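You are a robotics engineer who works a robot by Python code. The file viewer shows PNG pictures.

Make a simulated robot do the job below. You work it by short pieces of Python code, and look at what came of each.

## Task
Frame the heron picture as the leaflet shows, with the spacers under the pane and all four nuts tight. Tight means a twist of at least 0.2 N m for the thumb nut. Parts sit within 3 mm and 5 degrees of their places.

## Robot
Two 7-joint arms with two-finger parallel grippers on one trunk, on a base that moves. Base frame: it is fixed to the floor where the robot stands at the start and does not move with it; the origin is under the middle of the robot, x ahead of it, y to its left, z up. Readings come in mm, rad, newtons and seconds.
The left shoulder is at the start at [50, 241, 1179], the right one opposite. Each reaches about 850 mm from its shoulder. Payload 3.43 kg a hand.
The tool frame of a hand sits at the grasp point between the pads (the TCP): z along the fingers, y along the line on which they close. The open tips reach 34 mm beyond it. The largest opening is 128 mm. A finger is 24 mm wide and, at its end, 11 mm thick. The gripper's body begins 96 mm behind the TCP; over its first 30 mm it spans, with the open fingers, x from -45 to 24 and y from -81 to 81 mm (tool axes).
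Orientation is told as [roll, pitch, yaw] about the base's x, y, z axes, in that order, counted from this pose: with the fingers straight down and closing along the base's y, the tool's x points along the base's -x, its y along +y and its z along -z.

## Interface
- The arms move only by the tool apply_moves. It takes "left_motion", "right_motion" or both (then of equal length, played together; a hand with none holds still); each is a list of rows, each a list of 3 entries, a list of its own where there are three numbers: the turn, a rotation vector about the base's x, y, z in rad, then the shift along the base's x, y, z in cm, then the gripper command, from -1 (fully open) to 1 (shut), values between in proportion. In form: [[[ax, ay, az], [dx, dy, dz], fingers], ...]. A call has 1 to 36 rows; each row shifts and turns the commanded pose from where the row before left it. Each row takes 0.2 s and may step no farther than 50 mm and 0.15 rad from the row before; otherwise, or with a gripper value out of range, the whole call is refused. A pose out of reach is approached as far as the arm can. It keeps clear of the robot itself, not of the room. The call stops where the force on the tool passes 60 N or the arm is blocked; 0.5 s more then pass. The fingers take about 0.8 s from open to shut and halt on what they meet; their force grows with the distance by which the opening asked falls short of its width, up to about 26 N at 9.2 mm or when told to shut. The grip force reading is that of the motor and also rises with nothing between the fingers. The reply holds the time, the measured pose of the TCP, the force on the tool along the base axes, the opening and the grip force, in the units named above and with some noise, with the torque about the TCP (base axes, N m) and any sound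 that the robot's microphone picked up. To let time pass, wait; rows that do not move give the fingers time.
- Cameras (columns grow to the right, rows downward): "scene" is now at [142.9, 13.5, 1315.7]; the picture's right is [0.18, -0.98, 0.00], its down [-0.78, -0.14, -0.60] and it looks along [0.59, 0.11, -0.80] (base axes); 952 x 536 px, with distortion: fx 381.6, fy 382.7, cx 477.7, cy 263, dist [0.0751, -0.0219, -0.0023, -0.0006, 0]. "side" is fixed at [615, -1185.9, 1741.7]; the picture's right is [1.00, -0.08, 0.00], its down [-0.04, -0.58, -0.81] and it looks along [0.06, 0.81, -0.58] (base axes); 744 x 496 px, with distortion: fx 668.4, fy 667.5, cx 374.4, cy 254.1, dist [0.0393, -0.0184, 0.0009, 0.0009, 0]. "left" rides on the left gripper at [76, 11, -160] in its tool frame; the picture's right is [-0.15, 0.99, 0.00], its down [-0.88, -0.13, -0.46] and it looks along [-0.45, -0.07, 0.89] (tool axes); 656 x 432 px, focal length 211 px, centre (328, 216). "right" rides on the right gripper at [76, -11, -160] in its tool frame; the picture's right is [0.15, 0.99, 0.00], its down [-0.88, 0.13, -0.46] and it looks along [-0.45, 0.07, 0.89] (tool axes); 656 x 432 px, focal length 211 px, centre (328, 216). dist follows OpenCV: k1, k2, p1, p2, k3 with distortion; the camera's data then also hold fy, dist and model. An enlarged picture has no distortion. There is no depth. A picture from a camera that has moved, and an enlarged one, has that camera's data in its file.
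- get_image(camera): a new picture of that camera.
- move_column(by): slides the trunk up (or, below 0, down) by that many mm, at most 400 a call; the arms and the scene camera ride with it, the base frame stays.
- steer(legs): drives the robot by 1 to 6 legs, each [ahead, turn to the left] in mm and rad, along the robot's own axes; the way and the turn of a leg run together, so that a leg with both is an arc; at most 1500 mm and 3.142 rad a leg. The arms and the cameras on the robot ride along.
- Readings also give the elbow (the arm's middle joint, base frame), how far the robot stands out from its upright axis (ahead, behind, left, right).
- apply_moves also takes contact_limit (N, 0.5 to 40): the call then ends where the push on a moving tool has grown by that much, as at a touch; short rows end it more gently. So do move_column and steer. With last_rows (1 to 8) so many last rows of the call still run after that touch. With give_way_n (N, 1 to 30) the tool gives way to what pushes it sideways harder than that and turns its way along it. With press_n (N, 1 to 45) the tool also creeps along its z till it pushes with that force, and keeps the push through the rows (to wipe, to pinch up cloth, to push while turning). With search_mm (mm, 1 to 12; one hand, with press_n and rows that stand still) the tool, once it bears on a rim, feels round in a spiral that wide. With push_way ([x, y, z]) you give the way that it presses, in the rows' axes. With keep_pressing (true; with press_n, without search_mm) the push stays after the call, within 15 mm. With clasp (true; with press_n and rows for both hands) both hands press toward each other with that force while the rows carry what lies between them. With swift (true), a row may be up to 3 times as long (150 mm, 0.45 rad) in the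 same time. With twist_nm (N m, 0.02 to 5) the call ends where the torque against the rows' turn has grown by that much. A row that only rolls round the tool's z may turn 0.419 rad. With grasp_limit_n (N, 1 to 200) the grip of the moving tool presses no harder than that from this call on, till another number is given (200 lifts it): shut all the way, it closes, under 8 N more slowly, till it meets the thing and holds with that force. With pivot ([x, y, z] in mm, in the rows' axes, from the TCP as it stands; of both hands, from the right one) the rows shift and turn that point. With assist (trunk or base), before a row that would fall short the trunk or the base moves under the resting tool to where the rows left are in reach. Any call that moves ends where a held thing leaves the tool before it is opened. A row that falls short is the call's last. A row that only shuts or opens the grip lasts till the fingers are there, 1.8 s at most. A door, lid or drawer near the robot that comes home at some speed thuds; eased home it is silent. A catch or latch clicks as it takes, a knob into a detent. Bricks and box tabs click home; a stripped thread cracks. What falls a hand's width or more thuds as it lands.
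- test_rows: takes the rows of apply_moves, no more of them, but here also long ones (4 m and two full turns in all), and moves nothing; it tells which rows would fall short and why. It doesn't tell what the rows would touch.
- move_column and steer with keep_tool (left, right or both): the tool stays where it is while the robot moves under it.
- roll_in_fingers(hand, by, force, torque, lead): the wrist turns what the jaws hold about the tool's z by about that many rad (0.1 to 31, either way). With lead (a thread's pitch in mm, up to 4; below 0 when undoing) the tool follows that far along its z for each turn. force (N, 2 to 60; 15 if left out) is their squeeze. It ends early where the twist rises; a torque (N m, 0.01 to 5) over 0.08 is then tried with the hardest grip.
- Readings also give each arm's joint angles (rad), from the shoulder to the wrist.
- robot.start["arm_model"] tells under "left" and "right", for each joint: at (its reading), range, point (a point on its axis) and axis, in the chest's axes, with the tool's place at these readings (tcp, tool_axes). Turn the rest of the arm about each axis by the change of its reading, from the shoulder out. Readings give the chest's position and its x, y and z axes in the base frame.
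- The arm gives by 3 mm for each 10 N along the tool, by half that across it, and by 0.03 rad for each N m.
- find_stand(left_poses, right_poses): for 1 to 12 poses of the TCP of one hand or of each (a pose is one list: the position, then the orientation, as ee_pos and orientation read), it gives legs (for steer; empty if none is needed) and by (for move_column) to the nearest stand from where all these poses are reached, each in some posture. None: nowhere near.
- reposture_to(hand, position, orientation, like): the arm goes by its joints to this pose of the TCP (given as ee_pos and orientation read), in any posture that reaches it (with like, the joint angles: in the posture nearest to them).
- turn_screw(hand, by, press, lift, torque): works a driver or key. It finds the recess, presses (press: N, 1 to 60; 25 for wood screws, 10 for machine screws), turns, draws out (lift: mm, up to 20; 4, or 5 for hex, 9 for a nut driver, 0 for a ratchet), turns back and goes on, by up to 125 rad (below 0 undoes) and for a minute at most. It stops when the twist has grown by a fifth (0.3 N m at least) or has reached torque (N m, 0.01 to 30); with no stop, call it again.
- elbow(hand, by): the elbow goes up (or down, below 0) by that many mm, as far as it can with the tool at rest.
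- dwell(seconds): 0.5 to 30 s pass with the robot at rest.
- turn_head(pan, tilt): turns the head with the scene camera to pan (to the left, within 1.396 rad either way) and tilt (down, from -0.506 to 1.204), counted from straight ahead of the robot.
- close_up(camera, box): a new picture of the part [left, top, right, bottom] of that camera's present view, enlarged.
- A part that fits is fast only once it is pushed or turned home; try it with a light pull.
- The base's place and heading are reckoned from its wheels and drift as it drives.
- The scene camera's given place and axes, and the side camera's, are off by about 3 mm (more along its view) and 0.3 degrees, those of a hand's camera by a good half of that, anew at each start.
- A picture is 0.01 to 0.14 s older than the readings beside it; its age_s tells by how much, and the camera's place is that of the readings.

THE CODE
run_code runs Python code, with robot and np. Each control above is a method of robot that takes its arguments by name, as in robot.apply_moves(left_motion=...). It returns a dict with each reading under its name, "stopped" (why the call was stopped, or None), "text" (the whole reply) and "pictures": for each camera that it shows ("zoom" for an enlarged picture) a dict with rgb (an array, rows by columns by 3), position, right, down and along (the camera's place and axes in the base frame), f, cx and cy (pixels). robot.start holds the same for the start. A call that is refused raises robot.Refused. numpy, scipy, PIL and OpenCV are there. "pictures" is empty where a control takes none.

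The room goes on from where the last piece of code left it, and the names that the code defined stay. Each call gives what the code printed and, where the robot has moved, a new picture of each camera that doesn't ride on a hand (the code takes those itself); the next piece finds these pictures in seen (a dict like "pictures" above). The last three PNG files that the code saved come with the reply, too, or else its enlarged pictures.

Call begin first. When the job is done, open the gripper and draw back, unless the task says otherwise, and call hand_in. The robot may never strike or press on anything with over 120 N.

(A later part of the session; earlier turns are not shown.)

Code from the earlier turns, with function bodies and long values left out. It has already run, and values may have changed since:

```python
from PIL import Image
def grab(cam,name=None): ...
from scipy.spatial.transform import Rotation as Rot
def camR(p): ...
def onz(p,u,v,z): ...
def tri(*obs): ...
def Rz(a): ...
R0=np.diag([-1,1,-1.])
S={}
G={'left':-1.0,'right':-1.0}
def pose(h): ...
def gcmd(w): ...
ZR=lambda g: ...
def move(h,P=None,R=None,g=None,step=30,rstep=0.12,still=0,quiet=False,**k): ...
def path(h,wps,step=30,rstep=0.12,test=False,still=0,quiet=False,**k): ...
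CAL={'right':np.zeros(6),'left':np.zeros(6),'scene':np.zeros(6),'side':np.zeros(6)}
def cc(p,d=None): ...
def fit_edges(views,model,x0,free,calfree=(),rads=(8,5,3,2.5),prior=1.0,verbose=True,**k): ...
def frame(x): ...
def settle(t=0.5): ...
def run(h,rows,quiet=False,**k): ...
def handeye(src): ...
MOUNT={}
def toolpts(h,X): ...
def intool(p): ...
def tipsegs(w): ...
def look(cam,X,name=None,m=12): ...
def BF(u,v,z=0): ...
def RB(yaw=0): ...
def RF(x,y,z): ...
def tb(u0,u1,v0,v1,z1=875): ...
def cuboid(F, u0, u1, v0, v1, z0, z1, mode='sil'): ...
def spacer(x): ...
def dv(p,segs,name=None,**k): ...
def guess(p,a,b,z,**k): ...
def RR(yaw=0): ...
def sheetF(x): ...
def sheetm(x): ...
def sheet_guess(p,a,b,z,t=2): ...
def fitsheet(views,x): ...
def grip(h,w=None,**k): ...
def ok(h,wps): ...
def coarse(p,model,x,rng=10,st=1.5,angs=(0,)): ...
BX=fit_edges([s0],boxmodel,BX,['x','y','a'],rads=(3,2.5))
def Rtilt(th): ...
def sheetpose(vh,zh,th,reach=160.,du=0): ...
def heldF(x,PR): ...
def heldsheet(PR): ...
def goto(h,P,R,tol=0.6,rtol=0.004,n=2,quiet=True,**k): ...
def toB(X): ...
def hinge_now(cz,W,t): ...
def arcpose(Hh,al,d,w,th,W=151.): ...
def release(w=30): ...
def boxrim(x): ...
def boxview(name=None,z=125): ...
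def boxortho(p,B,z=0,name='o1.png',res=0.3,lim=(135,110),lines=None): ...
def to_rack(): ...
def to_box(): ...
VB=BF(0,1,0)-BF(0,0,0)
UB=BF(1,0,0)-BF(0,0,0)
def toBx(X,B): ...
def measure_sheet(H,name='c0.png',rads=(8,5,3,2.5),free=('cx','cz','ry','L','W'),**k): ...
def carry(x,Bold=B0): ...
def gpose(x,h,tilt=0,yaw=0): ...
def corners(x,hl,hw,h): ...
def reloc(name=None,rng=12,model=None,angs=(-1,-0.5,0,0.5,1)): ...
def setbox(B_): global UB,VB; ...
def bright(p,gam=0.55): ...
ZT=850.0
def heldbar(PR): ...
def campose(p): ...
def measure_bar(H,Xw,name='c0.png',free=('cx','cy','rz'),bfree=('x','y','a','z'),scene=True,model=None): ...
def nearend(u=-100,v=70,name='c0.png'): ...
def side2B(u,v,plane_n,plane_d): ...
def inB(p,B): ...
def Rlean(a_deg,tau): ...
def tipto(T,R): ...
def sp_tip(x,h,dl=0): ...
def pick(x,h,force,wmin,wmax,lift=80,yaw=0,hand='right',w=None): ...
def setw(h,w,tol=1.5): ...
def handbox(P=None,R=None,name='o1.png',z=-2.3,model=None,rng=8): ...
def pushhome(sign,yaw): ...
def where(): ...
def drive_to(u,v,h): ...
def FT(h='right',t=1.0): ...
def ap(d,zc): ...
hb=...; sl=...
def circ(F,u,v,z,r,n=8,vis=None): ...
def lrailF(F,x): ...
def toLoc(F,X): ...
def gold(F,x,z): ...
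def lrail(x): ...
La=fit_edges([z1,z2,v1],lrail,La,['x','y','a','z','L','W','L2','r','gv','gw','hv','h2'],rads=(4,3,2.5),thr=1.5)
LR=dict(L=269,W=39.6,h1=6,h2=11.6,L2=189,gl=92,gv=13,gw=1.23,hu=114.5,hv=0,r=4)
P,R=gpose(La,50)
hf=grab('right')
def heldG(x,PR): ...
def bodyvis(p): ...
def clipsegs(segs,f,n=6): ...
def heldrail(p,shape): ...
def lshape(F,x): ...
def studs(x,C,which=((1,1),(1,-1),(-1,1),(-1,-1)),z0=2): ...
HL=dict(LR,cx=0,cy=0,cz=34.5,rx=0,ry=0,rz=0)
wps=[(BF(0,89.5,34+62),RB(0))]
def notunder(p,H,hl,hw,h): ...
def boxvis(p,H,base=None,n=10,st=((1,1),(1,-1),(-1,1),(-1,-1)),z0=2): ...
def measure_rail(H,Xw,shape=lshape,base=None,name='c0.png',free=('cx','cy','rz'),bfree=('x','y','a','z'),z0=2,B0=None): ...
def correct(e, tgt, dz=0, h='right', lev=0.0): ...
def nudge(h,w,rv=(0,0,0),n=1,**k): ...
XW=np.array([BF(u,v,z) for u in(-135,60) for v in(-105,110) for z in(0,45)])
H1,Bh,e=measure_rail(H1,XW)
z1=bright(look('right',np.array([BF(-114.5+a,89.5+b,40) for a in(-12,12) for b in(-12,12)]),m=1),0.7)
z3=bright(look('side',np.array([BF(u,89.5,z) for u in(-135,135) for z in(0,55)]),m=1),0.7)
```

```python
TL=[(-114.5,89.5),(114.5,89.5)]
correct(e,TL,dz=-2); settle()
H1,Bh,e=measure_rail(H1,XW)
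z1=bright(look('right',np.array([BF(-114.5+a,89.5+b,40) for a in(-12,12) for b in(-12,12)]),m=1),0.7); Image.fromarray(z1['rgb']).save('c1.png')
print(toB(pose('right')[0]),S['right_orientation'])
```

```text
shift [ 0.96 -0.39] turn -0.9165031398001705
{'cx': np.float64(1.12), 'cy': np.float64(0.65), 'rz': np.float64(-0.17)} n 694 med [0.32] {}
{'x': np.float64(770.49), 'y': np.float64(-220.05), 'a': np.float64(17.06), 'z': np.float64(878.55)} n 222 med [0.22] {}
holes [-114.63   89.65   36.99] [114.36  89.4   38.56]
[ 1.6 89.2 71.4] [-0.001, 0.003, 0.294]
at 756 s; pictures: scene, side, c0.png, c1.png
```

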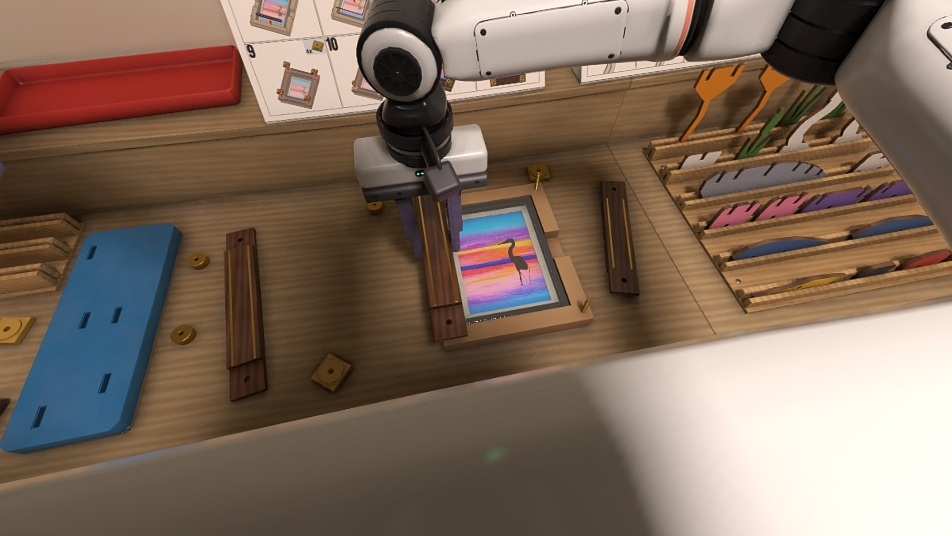

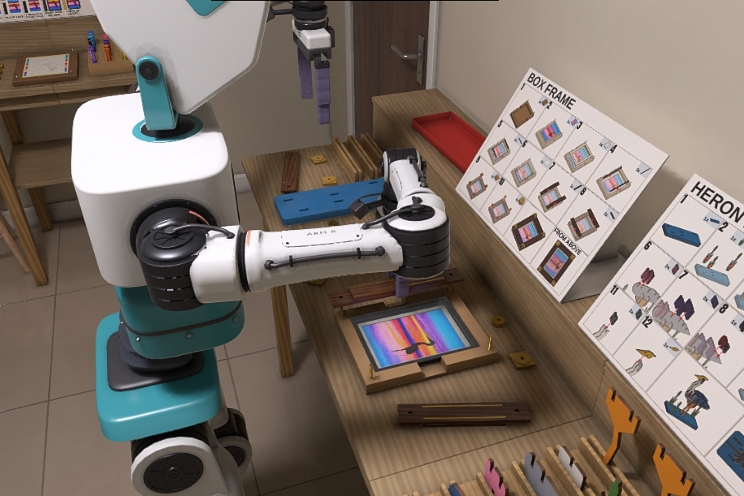

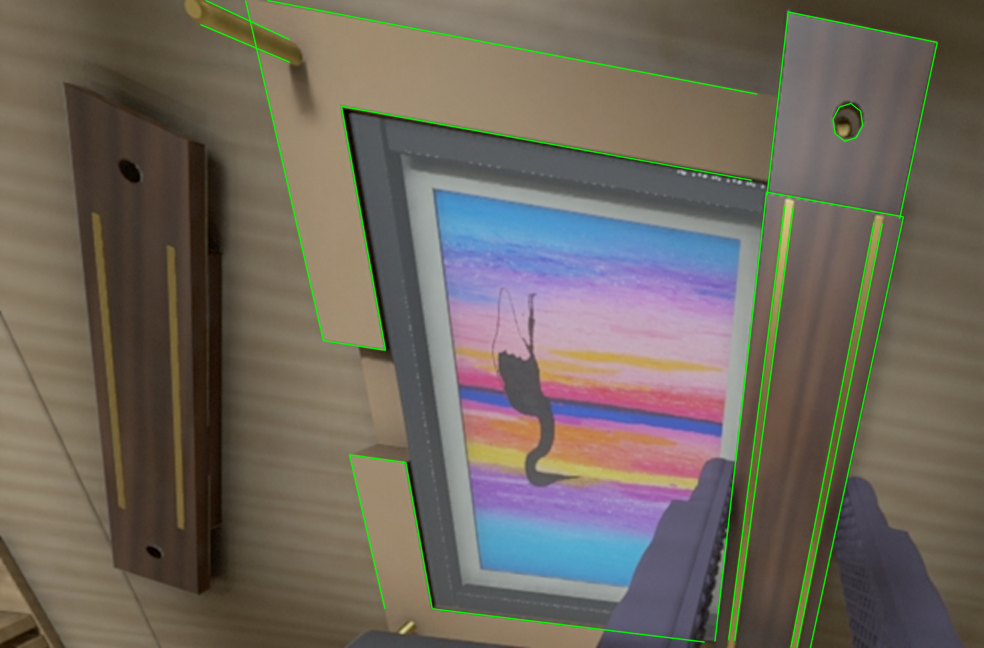

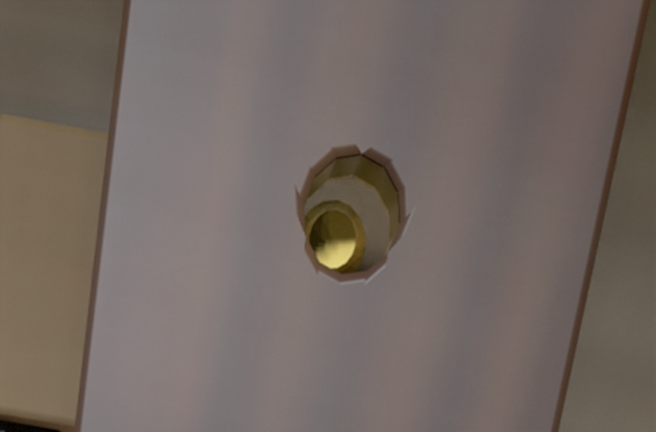

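```python
zz=BX['z']
print(toB(onz(cc(z1),354,213,zz+43))-toB(onz(cc(z1),333,237,zz+34)))
print(toBx(onz(cc(z1),333,237,Bh['z']+34),Bh), toBx(onz(cc(z1),354,213,Bh['z']+43),Bh))
```

```text
[0.06 0.83 9.  ]
[-115.23   89.25   34.  ] [-115.17   90.08   43.  ]
at 756 s; pictures: none, as the robot has not moved
```

```python
nudge('right',-VB*0.4,quiet=True); print(*FT(t=0.5))
r=nudge('right',[0,0,-14],n=14,contact_limit=3); print(*FT(t=0.5)); print(toB(pose('right')[0])-[0,0,34])
if not r['stopped']:
    r=nudge('right',[0,0,-27],n=22,contact_limit=4); print(*FT(t=0.5)); print(toB(pose('right')[0])-[0,0,34])
z1=bright(look('right',np.array([BF(-114.5+a,89.5+b,20) for a in(-22,22) for b in(-22,22)]),m=1),0.7); Image.fromarray(z1['rgb']).save('c1.png')
z3=bright(look('side',np.array([BF(u,89.5,z) for u in(-145,145) for z in(0,55)]),m=1),0.7); Image.fromarray(z3['rgb']).save('c2.png')
```

```text
[-0.08 -0.15 -0.78] [-0.02 -0.    0.  ]
t 760.1 stop: None | pos [744.6, -134.7, 936.6] ori [-0.001, 0.004, 0.294] F [-0.2, -0.2, -0.9] T [0.01, -0.02, -0.03] open 39.6 gf 20.9
[ 0.05 -0.27 -0.57] [-0.01 -0.01  0.02]
[ 1.56 89.74 24.3 ]
  >> ["stopped in row 22 (right hand): the force on the tool changed by as much as was asked; the commanded pose now lies on the row's line, as far along as the tool got"]
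t 765.5 stop: stopped in row 22 (right hand): the force on the tool changed by as much as was asked; the commanded pose now lies on the row's line, as far along as the tool got | pos [745.8, -135.8, 914.0] ori [-0.002, 0.001, 0.293] F [0.2, 0.1, 0.4] T [0.02, -0.1, 0.02] open 39.6 gf 20.9
[-0.25  0.34  0.44] [-0.06 -0.11 -0.04]
[ 2.35 88.24  1.5 ]
at 766 s; pictures: scene, side, c1.png, c2.png
```

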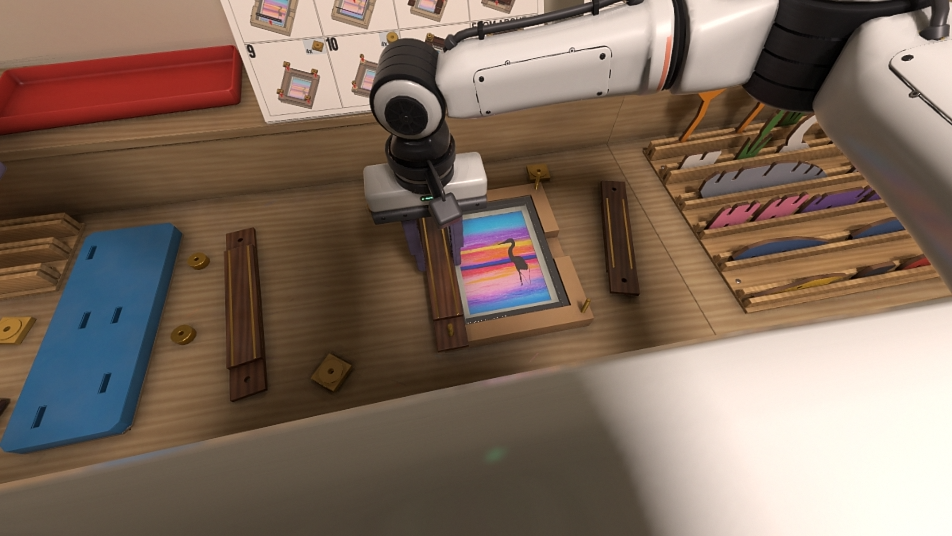

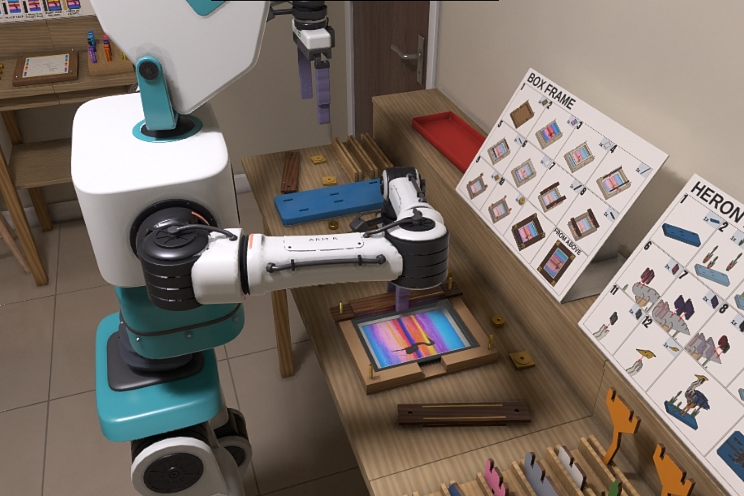

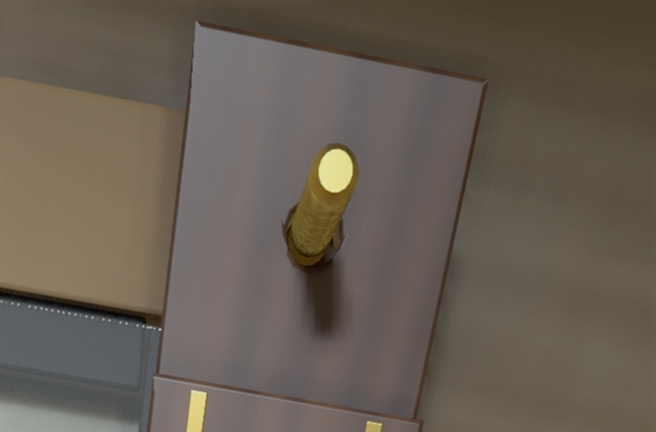

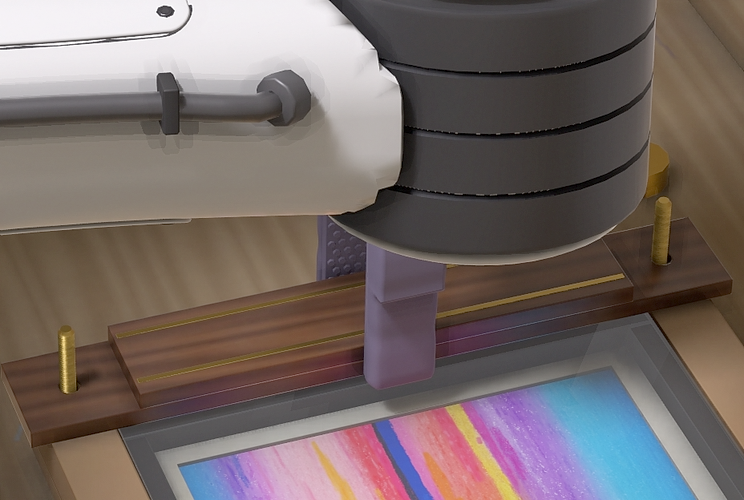

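```python
run('right',[ZR(gcmd(w)) for w in(42,45,48,50)],quiet=True,grasp_limit_n=200); r=settle(); print(r['right_opening'],r['right_mean force'])
if r['right_opening']>46:
    nudge('right',[0,0,20],n=5,quiet=True); nudge('right',[0,0,70],n=4,quiet=True); r=settle()
s0=look('scene',np.array([BF(u,v,z) for u in(-140,140) for v in(-105,420) for z in(-20,35)]),m=10); Image.fromarray(s0['rgb']).save('c1.png')
hf=grab('right'); Image.fromarray(bright(hf,0.7)['rgb']).save('c0.png')
```

```text
49.4 [-0.08, -0.12, -0.49]
at 771 s; pictures: scene, side, c1.png, c0.png
```

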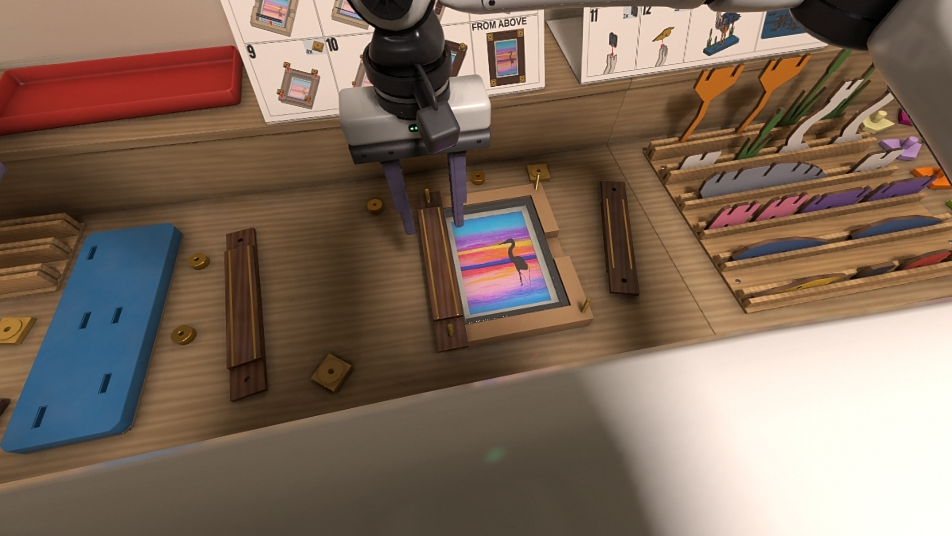

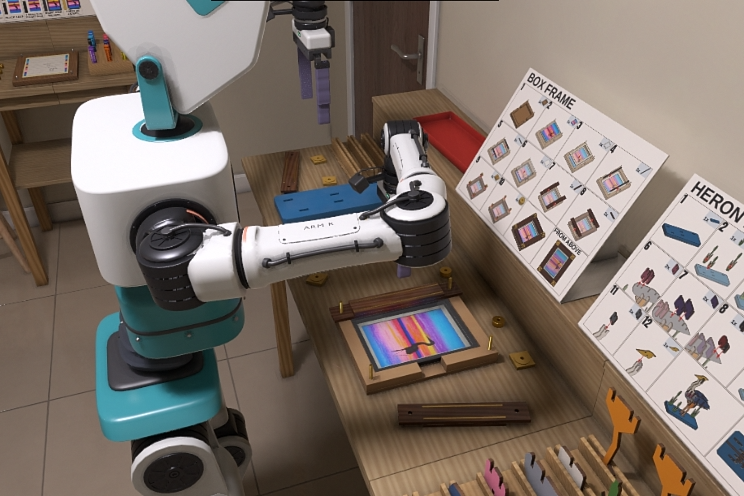

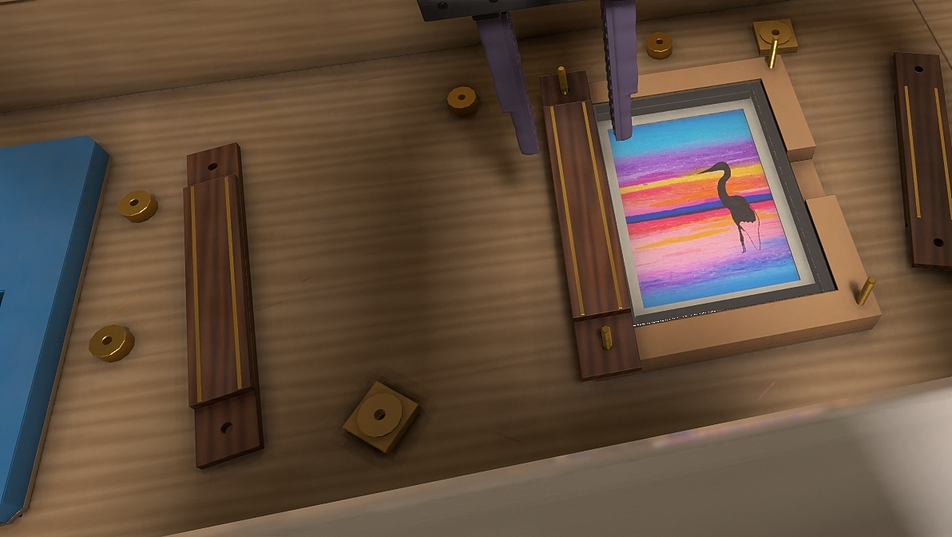

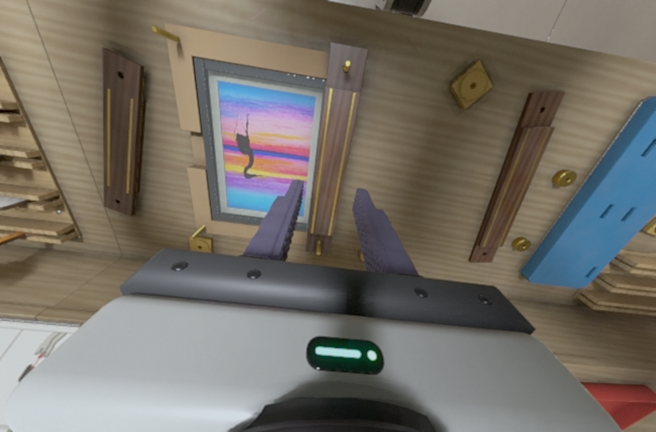

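```python
if ok('right',[(RF(420,-240,1100),RR(0))]): move('right',RF(420,-240,1100),RR(0),step=30,quiet=True)
print(S['left_joint angles'],toB(pose('left')[0]),S['left_orientation'],S['left_opening'],G)
print(robot.start['arm_model']['left'])
for nm,(u,v,yaw) in dict(L2=(0,373,9),stage=(-17,190,0),SR=(-67,733,75),SR2=(-67,733,-105),p1=(16,653,0),p2=(18,783,0),n1=(85,438,0),top=(114.5,0,90),top2=(114.5,0,-90),right=(0,-89.5,0)).items():
    print(nm,ok('left',[(BF(u,v,120),RB(np.radians(yaw))),(BF(u,v,8),RB(np.radians(yaw)))]))
```

```text
[2.128, 1.136, -1.569, 1.857, 1.962, -1.979, 0.806] [-58.06 436.9  310.8 ] [-0.001, -0.002, 0.298] 127.8 {'left': -1.0, 'right': 0.21875}
{'at': [1.94814, 0.53285, -1.33081, 1.6242, 1.94657, -1.96524, 1.20951], 'range': [[-1.15192, 2.96706], [-0.40143, 2.56563], [-2.56563, 2.56563], [0.03491, 2.51327], [-2.86234, 2.86234], [-2.00713, 2.00713], [-3.00197, 3.00197]], 'point': [[50.0, 176.8, 0.0], [50.0, 241.2, 0.0], [124.5, 288.4, 29.5], [305.7, 381.9, 106.4], [353.5, 308.3, 150.2], [420.4, 132.4, 228.8], [420.4, 132.3, 173.8]], 'axis': [[0.0, -1.0, 0.0], [-0.3684, 0.0, 0.9297], [-0.8008, -0.508, -0.3173], [0.4701, -0.2047, -0.8586], [-0.3279, 0.8626, -0.3852], [-0.9348, -0.3552, 0.0003], [0.0, 0.001, 1.0]], 'slides': [False, False, False, False, False, False, False], 'tcp': [420.4, 132.1, -7.2], 'tool_axes': [[-1.0, -0.0019, 0.0], [-0.0019, 1.0, -0.001], [0.0, -0.001, -1.0]]}
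L2 True
stage True
SR True
SR2 True
p1 True
p2 True
n1 True
left hand would fall short: row 1, 2 (row 1: the arm would meet the robot's body; short by 20.0 mm and 0.07 rad; no clear posture reaches the last pose from here; it does with the base 100.0 mm ahead and 0.0 to the left; it does with the tool turned by [-0.122, -0.227, 0.0] rad about the base axes; with assist the robot looks for a place from which the rows are in reach)
top False
left hand would fall short: row 1, 2 (row 1: the arm would meet the robot's body; short by 20.0 mm and 0.07 rad; no clear posture reaches the last pose from here; it does with the base 100.0 mm ahead and 0.0 to the left; it does with the tool turned by [-0.122, -0.227, 0.0] rad about the base axes; with assist the robot looks for a place from which the rows are in reach)
top2 False
left hand would fall short: row 1, 2 (row 1: the arm would meet the other arm; short by 66.0 mm and 0.0 rad; no clear posture reaches the last pose from here; it does with the tool turned by [-0.244, -0.07, 0.0] rad about the base axes; with assist the robot looks for a place from which the rows are in reach)
right False
at 774 s; pictures: scene, side
```

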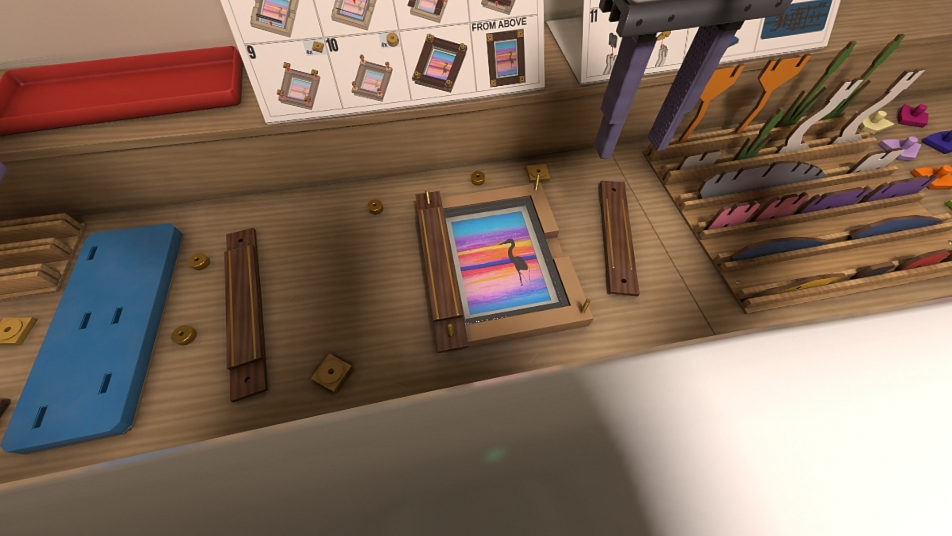

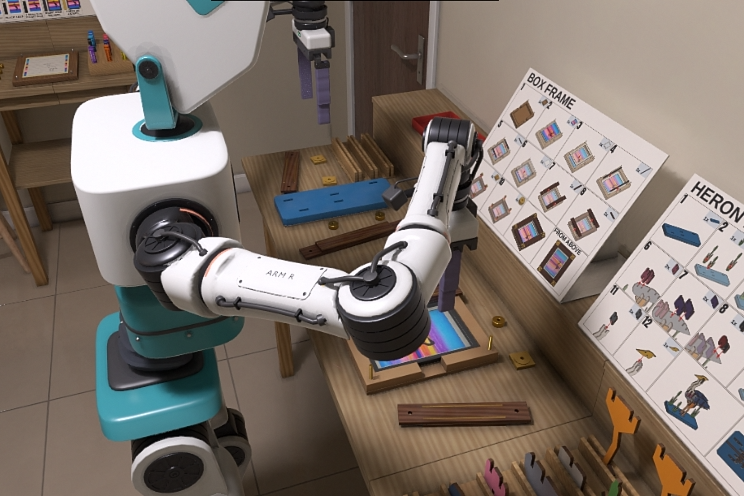

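```python
PARKR=(BF(-30,-260,200),RB(0))
if ok('right',[PARKR]): move('right',*PARKR,step=30,quiet=True)
sl=look('scene',np.array([BF(u,v,-28) for u in(-150,150) for v in(330,420)]),m=10)
L2=guess(s0,(226,428),(212,166),ZT+6); L2.update(LR)
L2=coarse(sl,lrail,L2,rng=4,st=1,angs=(-0.5,0,0.5)); L2=fit_edges([sl],lrail,L2,['x','y','a'],rads=(4,3,2.5),thr=1.5)
print(toB(frame(L2)(0,0,0)),L2['a']-BX['a'])
F2=frame(L2); views=[]; mts=[]
poses=[(F2(40,0,150),0),(F2(30,-20,170),0.7),(F2(0,20,160),-0.7),(F2(60,0,210),0)]
wps=[(p,Rz(np.radians(L2['a'])+y)@R0) for p,y in poses]
if ok('left',wps):
    setw('left',58)
    for P,R in wps:
        goto('left',P,R,n=0,step=25)
        g=grab('left'); Pc,Rc=pose('left'); mts.append(np.concatenate([(np.array(g['position'])-Pc)@Rc,(Rc.T@camR(g).T).ravel()]))
        if 'left' not in MOUNT: MOUNT['left']=(mts[0][:3],mts[0][3:].reshape(3,3))
        views.append(bright(look('left',corners(L2,140,25,12),m=14),0.7)); print(S['left_joint angles'],toB(S['left_elbow']))
    print(np.array(mts))
    for i in range(3): dv(views[i],lrail(L2),f'c{i}.png',scale=1)
```

```text
{'x': np.float64(663.17), 'y': np.float64(131.52), 'a': np.float64(26.41)} n 349 med [0.23] {}
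[  2.81 368.04 -28.4 ] 9.134370563629904
[1.731, 0.895, -1.733, 1.716, 1.662, -1.522, 0.969] [-179.39  577.14  372.8 ]
[1.789, 0.857, -1.749, 1.742, 1.709, -1.532, 1.735] [-172.92  570.    385.4 ]
[1.749, 1.021, -1.709, 1.89, 1.667, -1.553, 0.333] [-208.08  605.44  370.4 ]
[1.834, 0.831, -1.698, 1.578, 1.747, -1.649, 0.901] [-170.41  563.25  393.3 ]
[[  75.8    10.84 -159.63   -0.15   -0.88   -0.45    0.99   -0.13   -0.07    0.     -0.45    0.89]
 [  74.63   10.03 -160.32   -0.15   -0.88   -0.45    0.99   -0.13   -0.07    0.     -0.46    0.89]
 [  76.07   13.79 -160.85   -0.15   -0.88   -0.45    0.99   -0.13   -0.07   -0.     -0.45    0.89]
 [  74.83   12.33 -158.46   -0.15   -0.88   -0.45    0.99   -0.13   -0.07   -0.     -0.46    0.89]]
at 786 s; pictures: scene, side, c0.png, c1.png, c2.png
```

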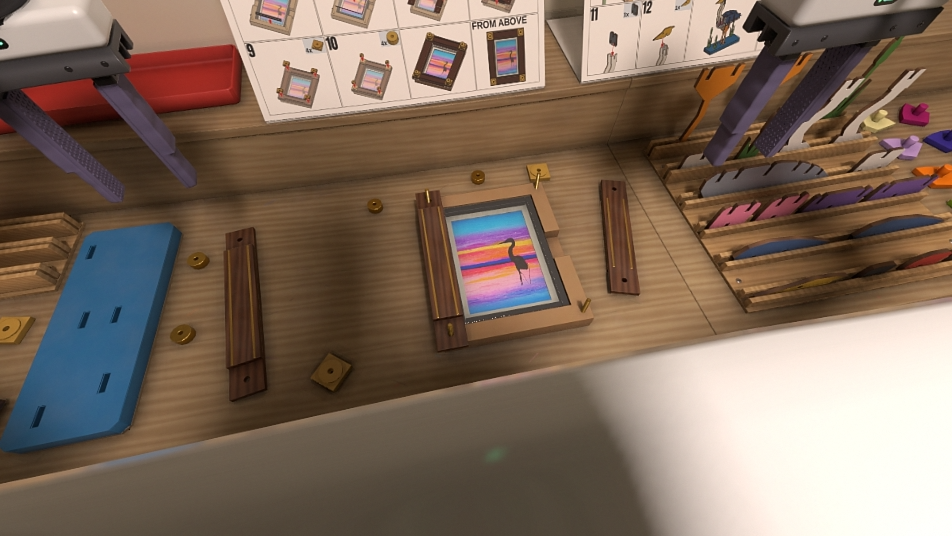

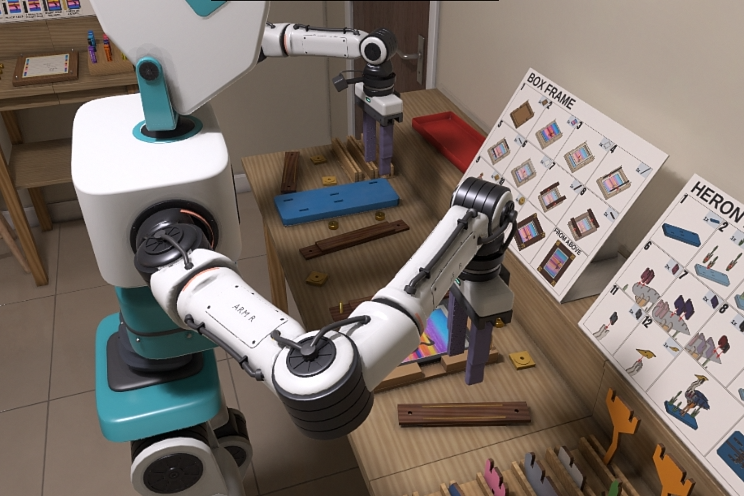

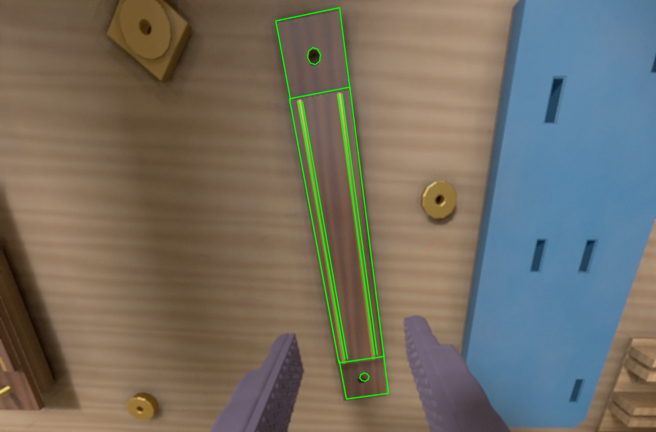

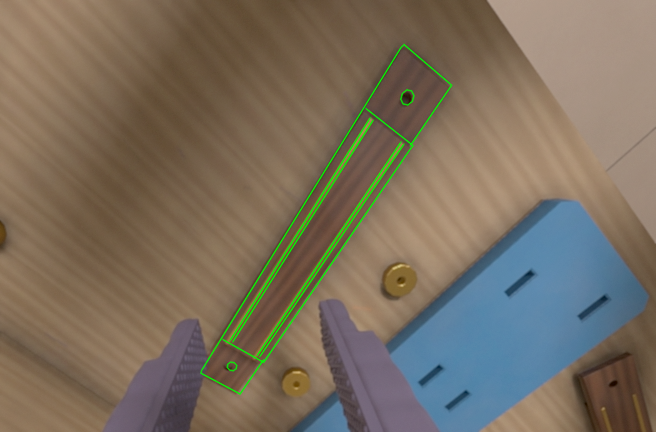

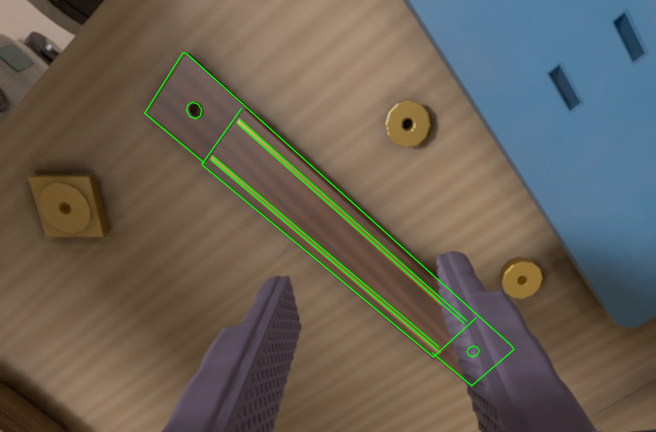

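```python
m=np.mean(mts,0); Rm=m[3:].reshape(3,3); u_,s_,vt=np.linalg.svd(Rm); MOUNT['left']=(m[:3],u_@vt)
L2=fit_edges(views,lrail,L2,['x','y','a'],calfree=('left',),rads=(4,3,2.5),thr=1.5)
def place(h,P,R,w,lift=90,zc=14,lim=3):
    # set a held thing down with its tool at about P, open to w, lift
    goto(h,P+[0,0,zc],R,n=0,step=15)
    r=nudge(h,[0,0,-zc-4],n=14,contact_limit=lim,quiet=True); r=settle(); print('tip h',r[h+'_ee_pos'][2]-34-ZT,r[h+'_mean force'])
    w0=r[h+'_opening']; run(h,[ZR(gcmd(x)) for x in np.linspace(w0+3,w,4)],quiet=True,grasp_limit_n=200)
    if not setw(h,w): return False
    nudge(h,[0,0,16],n=4,quiet=True); nudge(h,[0,0,lift-16],n=4,quiet=True); settle(); return True
P,R=gpose(L2,50); STG=(BF(-17,185,ZT-BX['z']+34+3),RB(0))
if ok('left',[(P,R),gpose(L2,3),gpose(L2,60),(STG[0]+[0,0,57],STG[1]),STG]):
    goto('left',P,R,n=0,step=20)
    good=pick(L2,3.0,22,36,41,lift=60,hand='left'); print(good)
    if good:
        goto('left',STG[0]+[0,0,57],STG[1],n=0,step=15)
        place('left',*STG,54,lift=110)
```

```text
{'x': np.float64(665.64), 'y': np.float64(132.39), 'a': np.float64(25.84)} n 1251 med [0.32, 0.44, 0.29, 0.42] {'left': array([  5.97,  -1.22,   1.31,  -4.19, -14.29,  -7.27])}
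tip h 2.5
grip 39.6 20.6 [0.05, -0.26, -0.03]
lifted 39.6 [0.17, 0.38, -0.88]
True
  >> ["stopped in row 13 (left hand): the force on the tool changed by as much as was asked; the commanded pose now lies on the row's line, as far along as the tool got"]
t 807.2 stop: stopped in row 13 (left hand): the force on the tool changed by as much as was asked; the commanded pose now lies on the row's line, as far along as the tool got | pos [697.7, -49.6, 887.9] ori [0.002, -0.001, 0.298] F [0.9, 0.1, 0.8] T [-0.03, 0.01, 0.0] open 39.6 gf 20.5
tip h 3.8999999999999773 [-0.14, 0.32, 0.1]
at 812 s; pictures: scene, side
```

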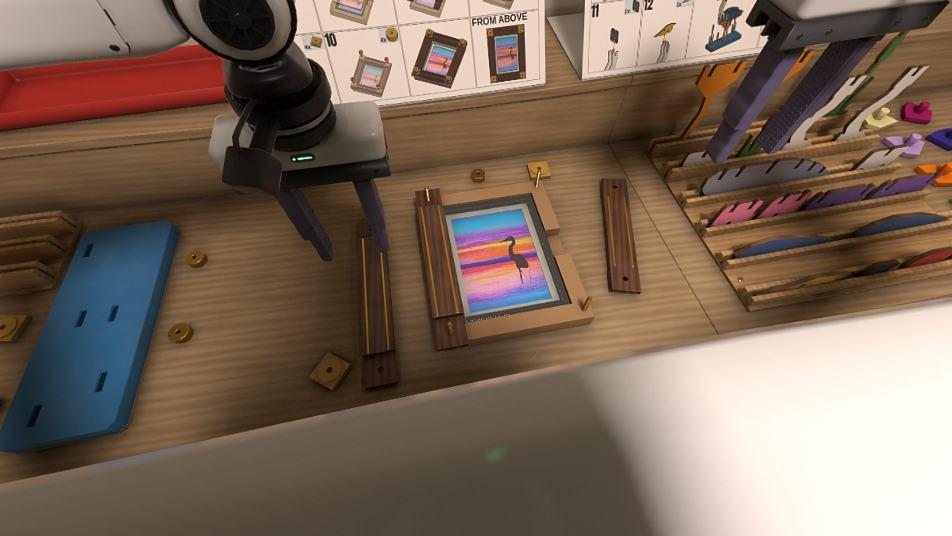

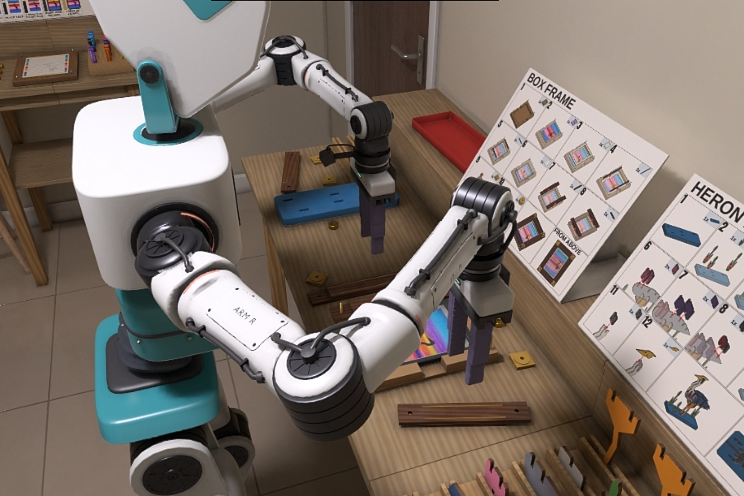

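```python
PARKL=(BF(-30,480,220),RB(0))
CAL['left']=np.zeros(6)
if ok('left',[PARKL]): move('left',*PARKL,step=30,quiet=True)
X=BF(-17,185,0); L2.update(x=X[0],y=X[1],a=BX['a'],z=ZT)
Pv=frame(L2)(40,0,150); Rv=RB(0)
if ok('right',[(BF(20,0,170),RB(0)),(Pv,Rv)]):
    path('right',[(BF(20,0,170),RB(0)),(Pv,Rv)],step=25,quiet=True); setw('right',58); settle()
    v1=bright(look('right',corners(L2,140,25,18),m=6),0.7)
    L2=coarse(v1,lrail,L2,rng=6,st=1,angs=(-1,-0.5,0,0.5,1)); L2=fit_edges([v1],lrail,L2,['x','y','a','z'],rads=(4,3,2.5),thr=1.5)
    dv(v1,lrail(L2),'c0.png',scale=1); print(toB(frame(L2)(0,0,0)))
```

```text
{'x': np.float64(695.83), 'y': np.float64(-48.1), 'a': np.float64(17.31), 'z': np.float64(850.12)} n 356 med [0.22] {}
[-19.34 186.82 -28.28]
at 820 s; pictures: scene, side, c0.png
```

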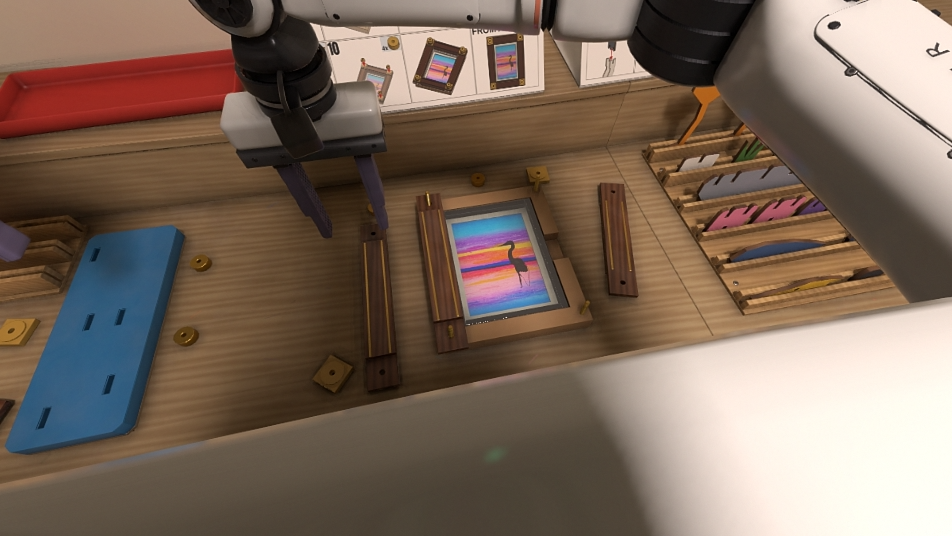

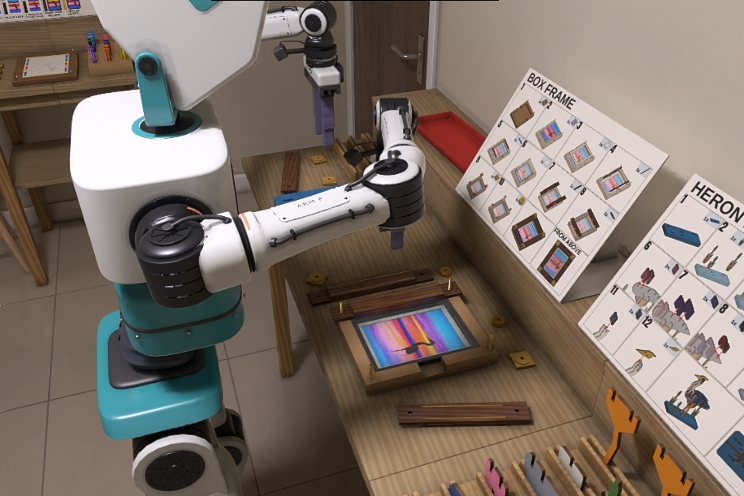

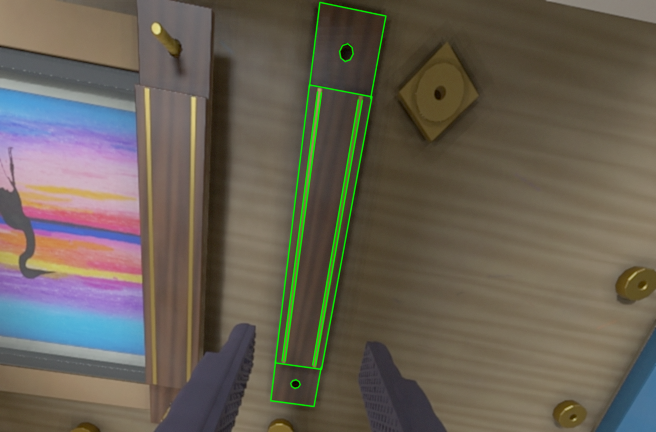

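```python
def window(x,C):
    F=frame(x); c=toLoc(F,C); zt,zb=x['mt'],x['mb']; u0,u1,v0,v1=x['wu0'],x['wu1'],x['wv0'],x['wv1']
    zs=[zb if c[0]>u0 else zt, zb if c[0]<u1 else zt, zb if c[1]>v0 else zt, zb if c[1]<v1 else zt]
    return [(F(u0,v0,zs[0]),F(u0,v1,zs[0])),(F(u1,v0,zs[1]),F(u1,v1,zs[1])),(F(u0,v0,zs[2]),F(u1,v0,zs[2])),(F(u0,v1,zs[3]),F(u1,v1,zs[3]))]
hb['nomask']=0
Bb=fit_edges([hb],boxrim,BX,['x','y','a','z'],rads=(4,2.5))
Bb.update(mt=-13.2,mb=-15.2,wu0=-84,wu1=84,wv0=-59,wv1=59)
hb2=dict(hb); hb2['nomask']=1
Bb=fit_edges([hb2],lambda x:window(x,cc(hb)['position']),Bb,['wu0','wu1','wv0','wv1'],rads=(5,3,2.5))
dv(hb,window(Bb,cc(hb)['position']),'c1.png',scale=1)
BX.update({k:Bb[k] for k in('mt','mb','wu0','wu1','wv0','wv1')})
P,R=gpose(L2,50)
if ok('right',[(P,R),gpose(L2,3),gpose(L2,100),(BF(0,-89.5,34+62),RB(0)),(BF(0,-89.5,34),RB(0))]):
    goto('right',P,R,n=0,step=20)
    good=pick(L2,3.0,22,36,41,lift=95); print(good)
    if good:
        goto('right',BF(0,-89.5,32+62),RB(0),n=0,step=15)
        hf=grab('right'); Image.fromarray(bright(hf,0.7)['rgb']).save('c0.png')
```

```text
{'x': np.float64(769.11), 'y': np.float64(-220.97), 'a': np.float64(17.19), 'z': np.float64(877.2)} n 297 med [0.19] {}
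{'wu0': np.float64(-84.14), 'wu1': np.float64(84.01), 'wv0': np.float64(-58.18), 'wv1': np.float64(60.16)} n 132 med [0.08] {}
tip h 3.8999999999999773
grip 39.6 20.6 [-0.02, 0.03, 0.16]
lifted 39.6 [-0.3, -0.22, -0.65]
True
at 837 s; pictures: scene, side, c1.png, c0.png
```

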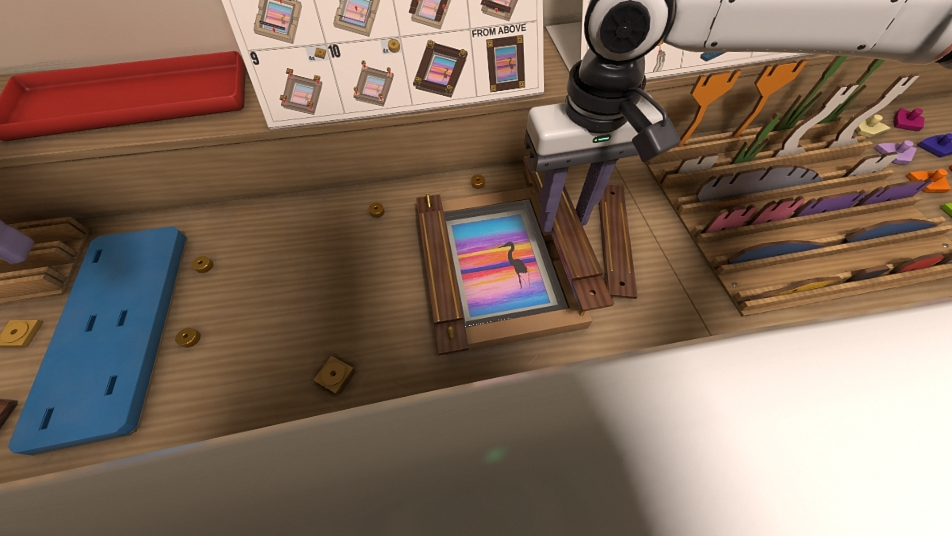

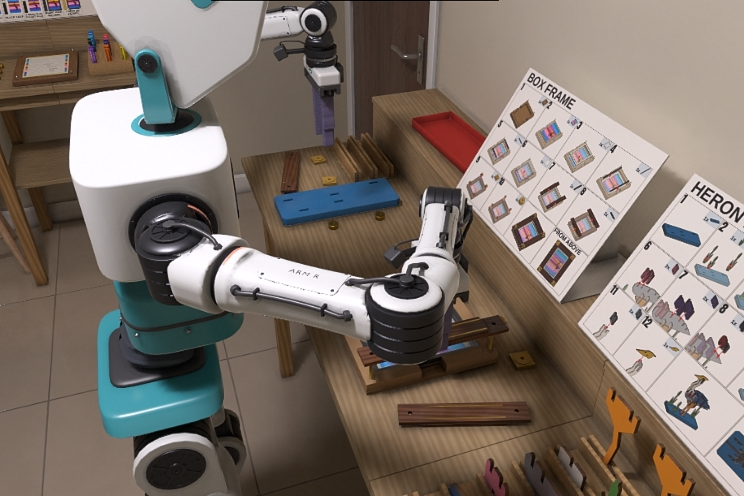

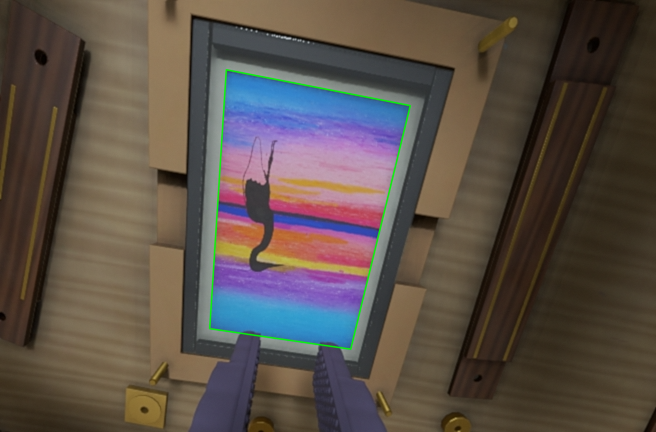

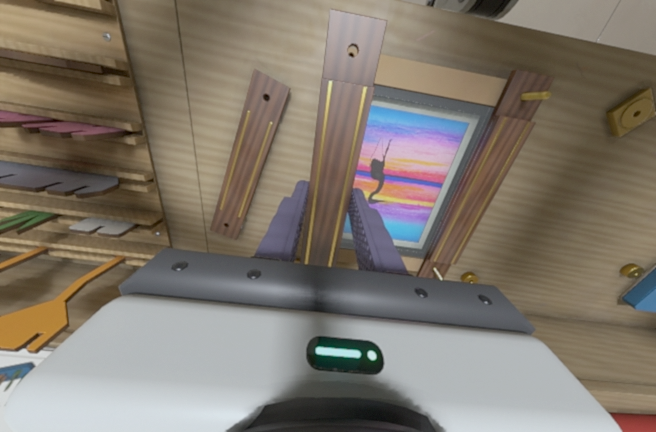

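```python
def handvis(p):
    # False where the gripper's body or fingers hide a world point
    P,R=campose(p); C=(cc(p)['position']-P)@R; w=S[p['cam']+'_opening']/2; fb=bodyvis(p); zs=np.linspace(-96,35,28)
    def f(X):
        if not fb(X): return False
        x=(X-P)@R; z=zs[zs<x[2]-0.5]; t=(z-C[2])/(x[2]-C[2]); y=C+np.outer(t,x-C)
        th_=np.where(z>0,13,np.where(z>-30,22,30))
        return not np.any((np.abs(y[:,0])<14.5)&(np.abs(y[:,1])>w-1.5)&(np.abs(y[:,1])<w+th_))
    return f
def ends(x,vl=62):
    F=frame(x); return [(F(k*u,-vl,0),F(k*u,vl,0)) for k in(1,-1) for u in(x['iu'],x['ou'])]
def measure_rail(H,Xw,shape=lshape,base=None,name='c0.png',free=('cx','cy','rz'),bfree=('x','y','a','z'),z0=8,B0=None,hand='right'):
    hp=bright(look(hand,Xw,m=4),0.7)
    H=fit_edges([hp],heldrail(hp,shape),H,list(free),rads=(5,3,2.5),sp=3,thr=1.2)
    hp['nomask']=1; f1=handvis(hp); f2=notunder(hp,H,H['L']/2,H['W']/2,H['h2']); C=cc(hp)['position']
    m=lambda x:clipsegs(base(x)+window(x,C)+studs(x,C,z0=z0),lambda X:f1(X) and f2(X),10)
    Bh=fit_edges([hp],m,B0 or BX,list(bfree),rads=(5,3,2.5),thr=1.2,sp=4)
    F=heldG(H,campose(hp)); e=np.array([toBx(F(a,0,0),Bh) for a in(-H['hu'],H['hu'])]); print('holes',e[0],e[1])
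    dv(hp,heldrail(hp,shape)(H)+m(Bh),name)
    return H,Bh,e
TR=[(-114.5,-89.5),(114.5,-89.5)]
nudge('right',[0,0,-19],n=5,quiet=True); settle()
XW=np.array([BF(u,v,z) for u in(-135,90) for v in(-110,105) for z in(0,45)])
H2=dict(HL,cx=1,cy=0.65,cz=37.3,rz=-0.17)
H2,Bh,e=measure_rail(H2,XW,base=ends,free=('cx','cy','rz'))
H2,Bh,e=measure_rail(H2,XW,base=ends,free=('cx','cy','rz','cz','ry'))
z1=bright(look('right',np.array([BF(-114.5+a,-89.5+b,40) for a in(-12,12) for b in(-12,12)]),m=1),0.7); Image.fromarray(z1['rgb']).save('c1.png')
```

```text
{'cx': np.float64(-0.6), 'cy': np.float64(0.69), 'rz': np.float64(-0.2)} n 557 med [0.28] {}
{'x': np.float64(768.86), 'y': np.float64(-220.96), 'a': np.float64(17.39), 'z': np.float64(880.1)} n 177 med [0.23] {}
holes [-111.61  -90.93   35.84] [117.38 -89.61  35.94]
{'cx': np.float64(-0.32), 'cy': np.float64(0.6), 'rz': np.float64(-0.11), 'cz': np.float64(35.84), 'ry': np.float64(-1.19)} n 563 med [0.25] {}
{'x': np.float64(768.86), 'y': np.float64(-220.96), 'a': np.float64(17.39), 'z': np.float64(880.1)} n 177 med [0.22] {}
holes [-111.87  -90.85   34.91] [117.08 -89.87  39.78]
at 839 s; pictures: scene, side, c0.png, c1.png
```

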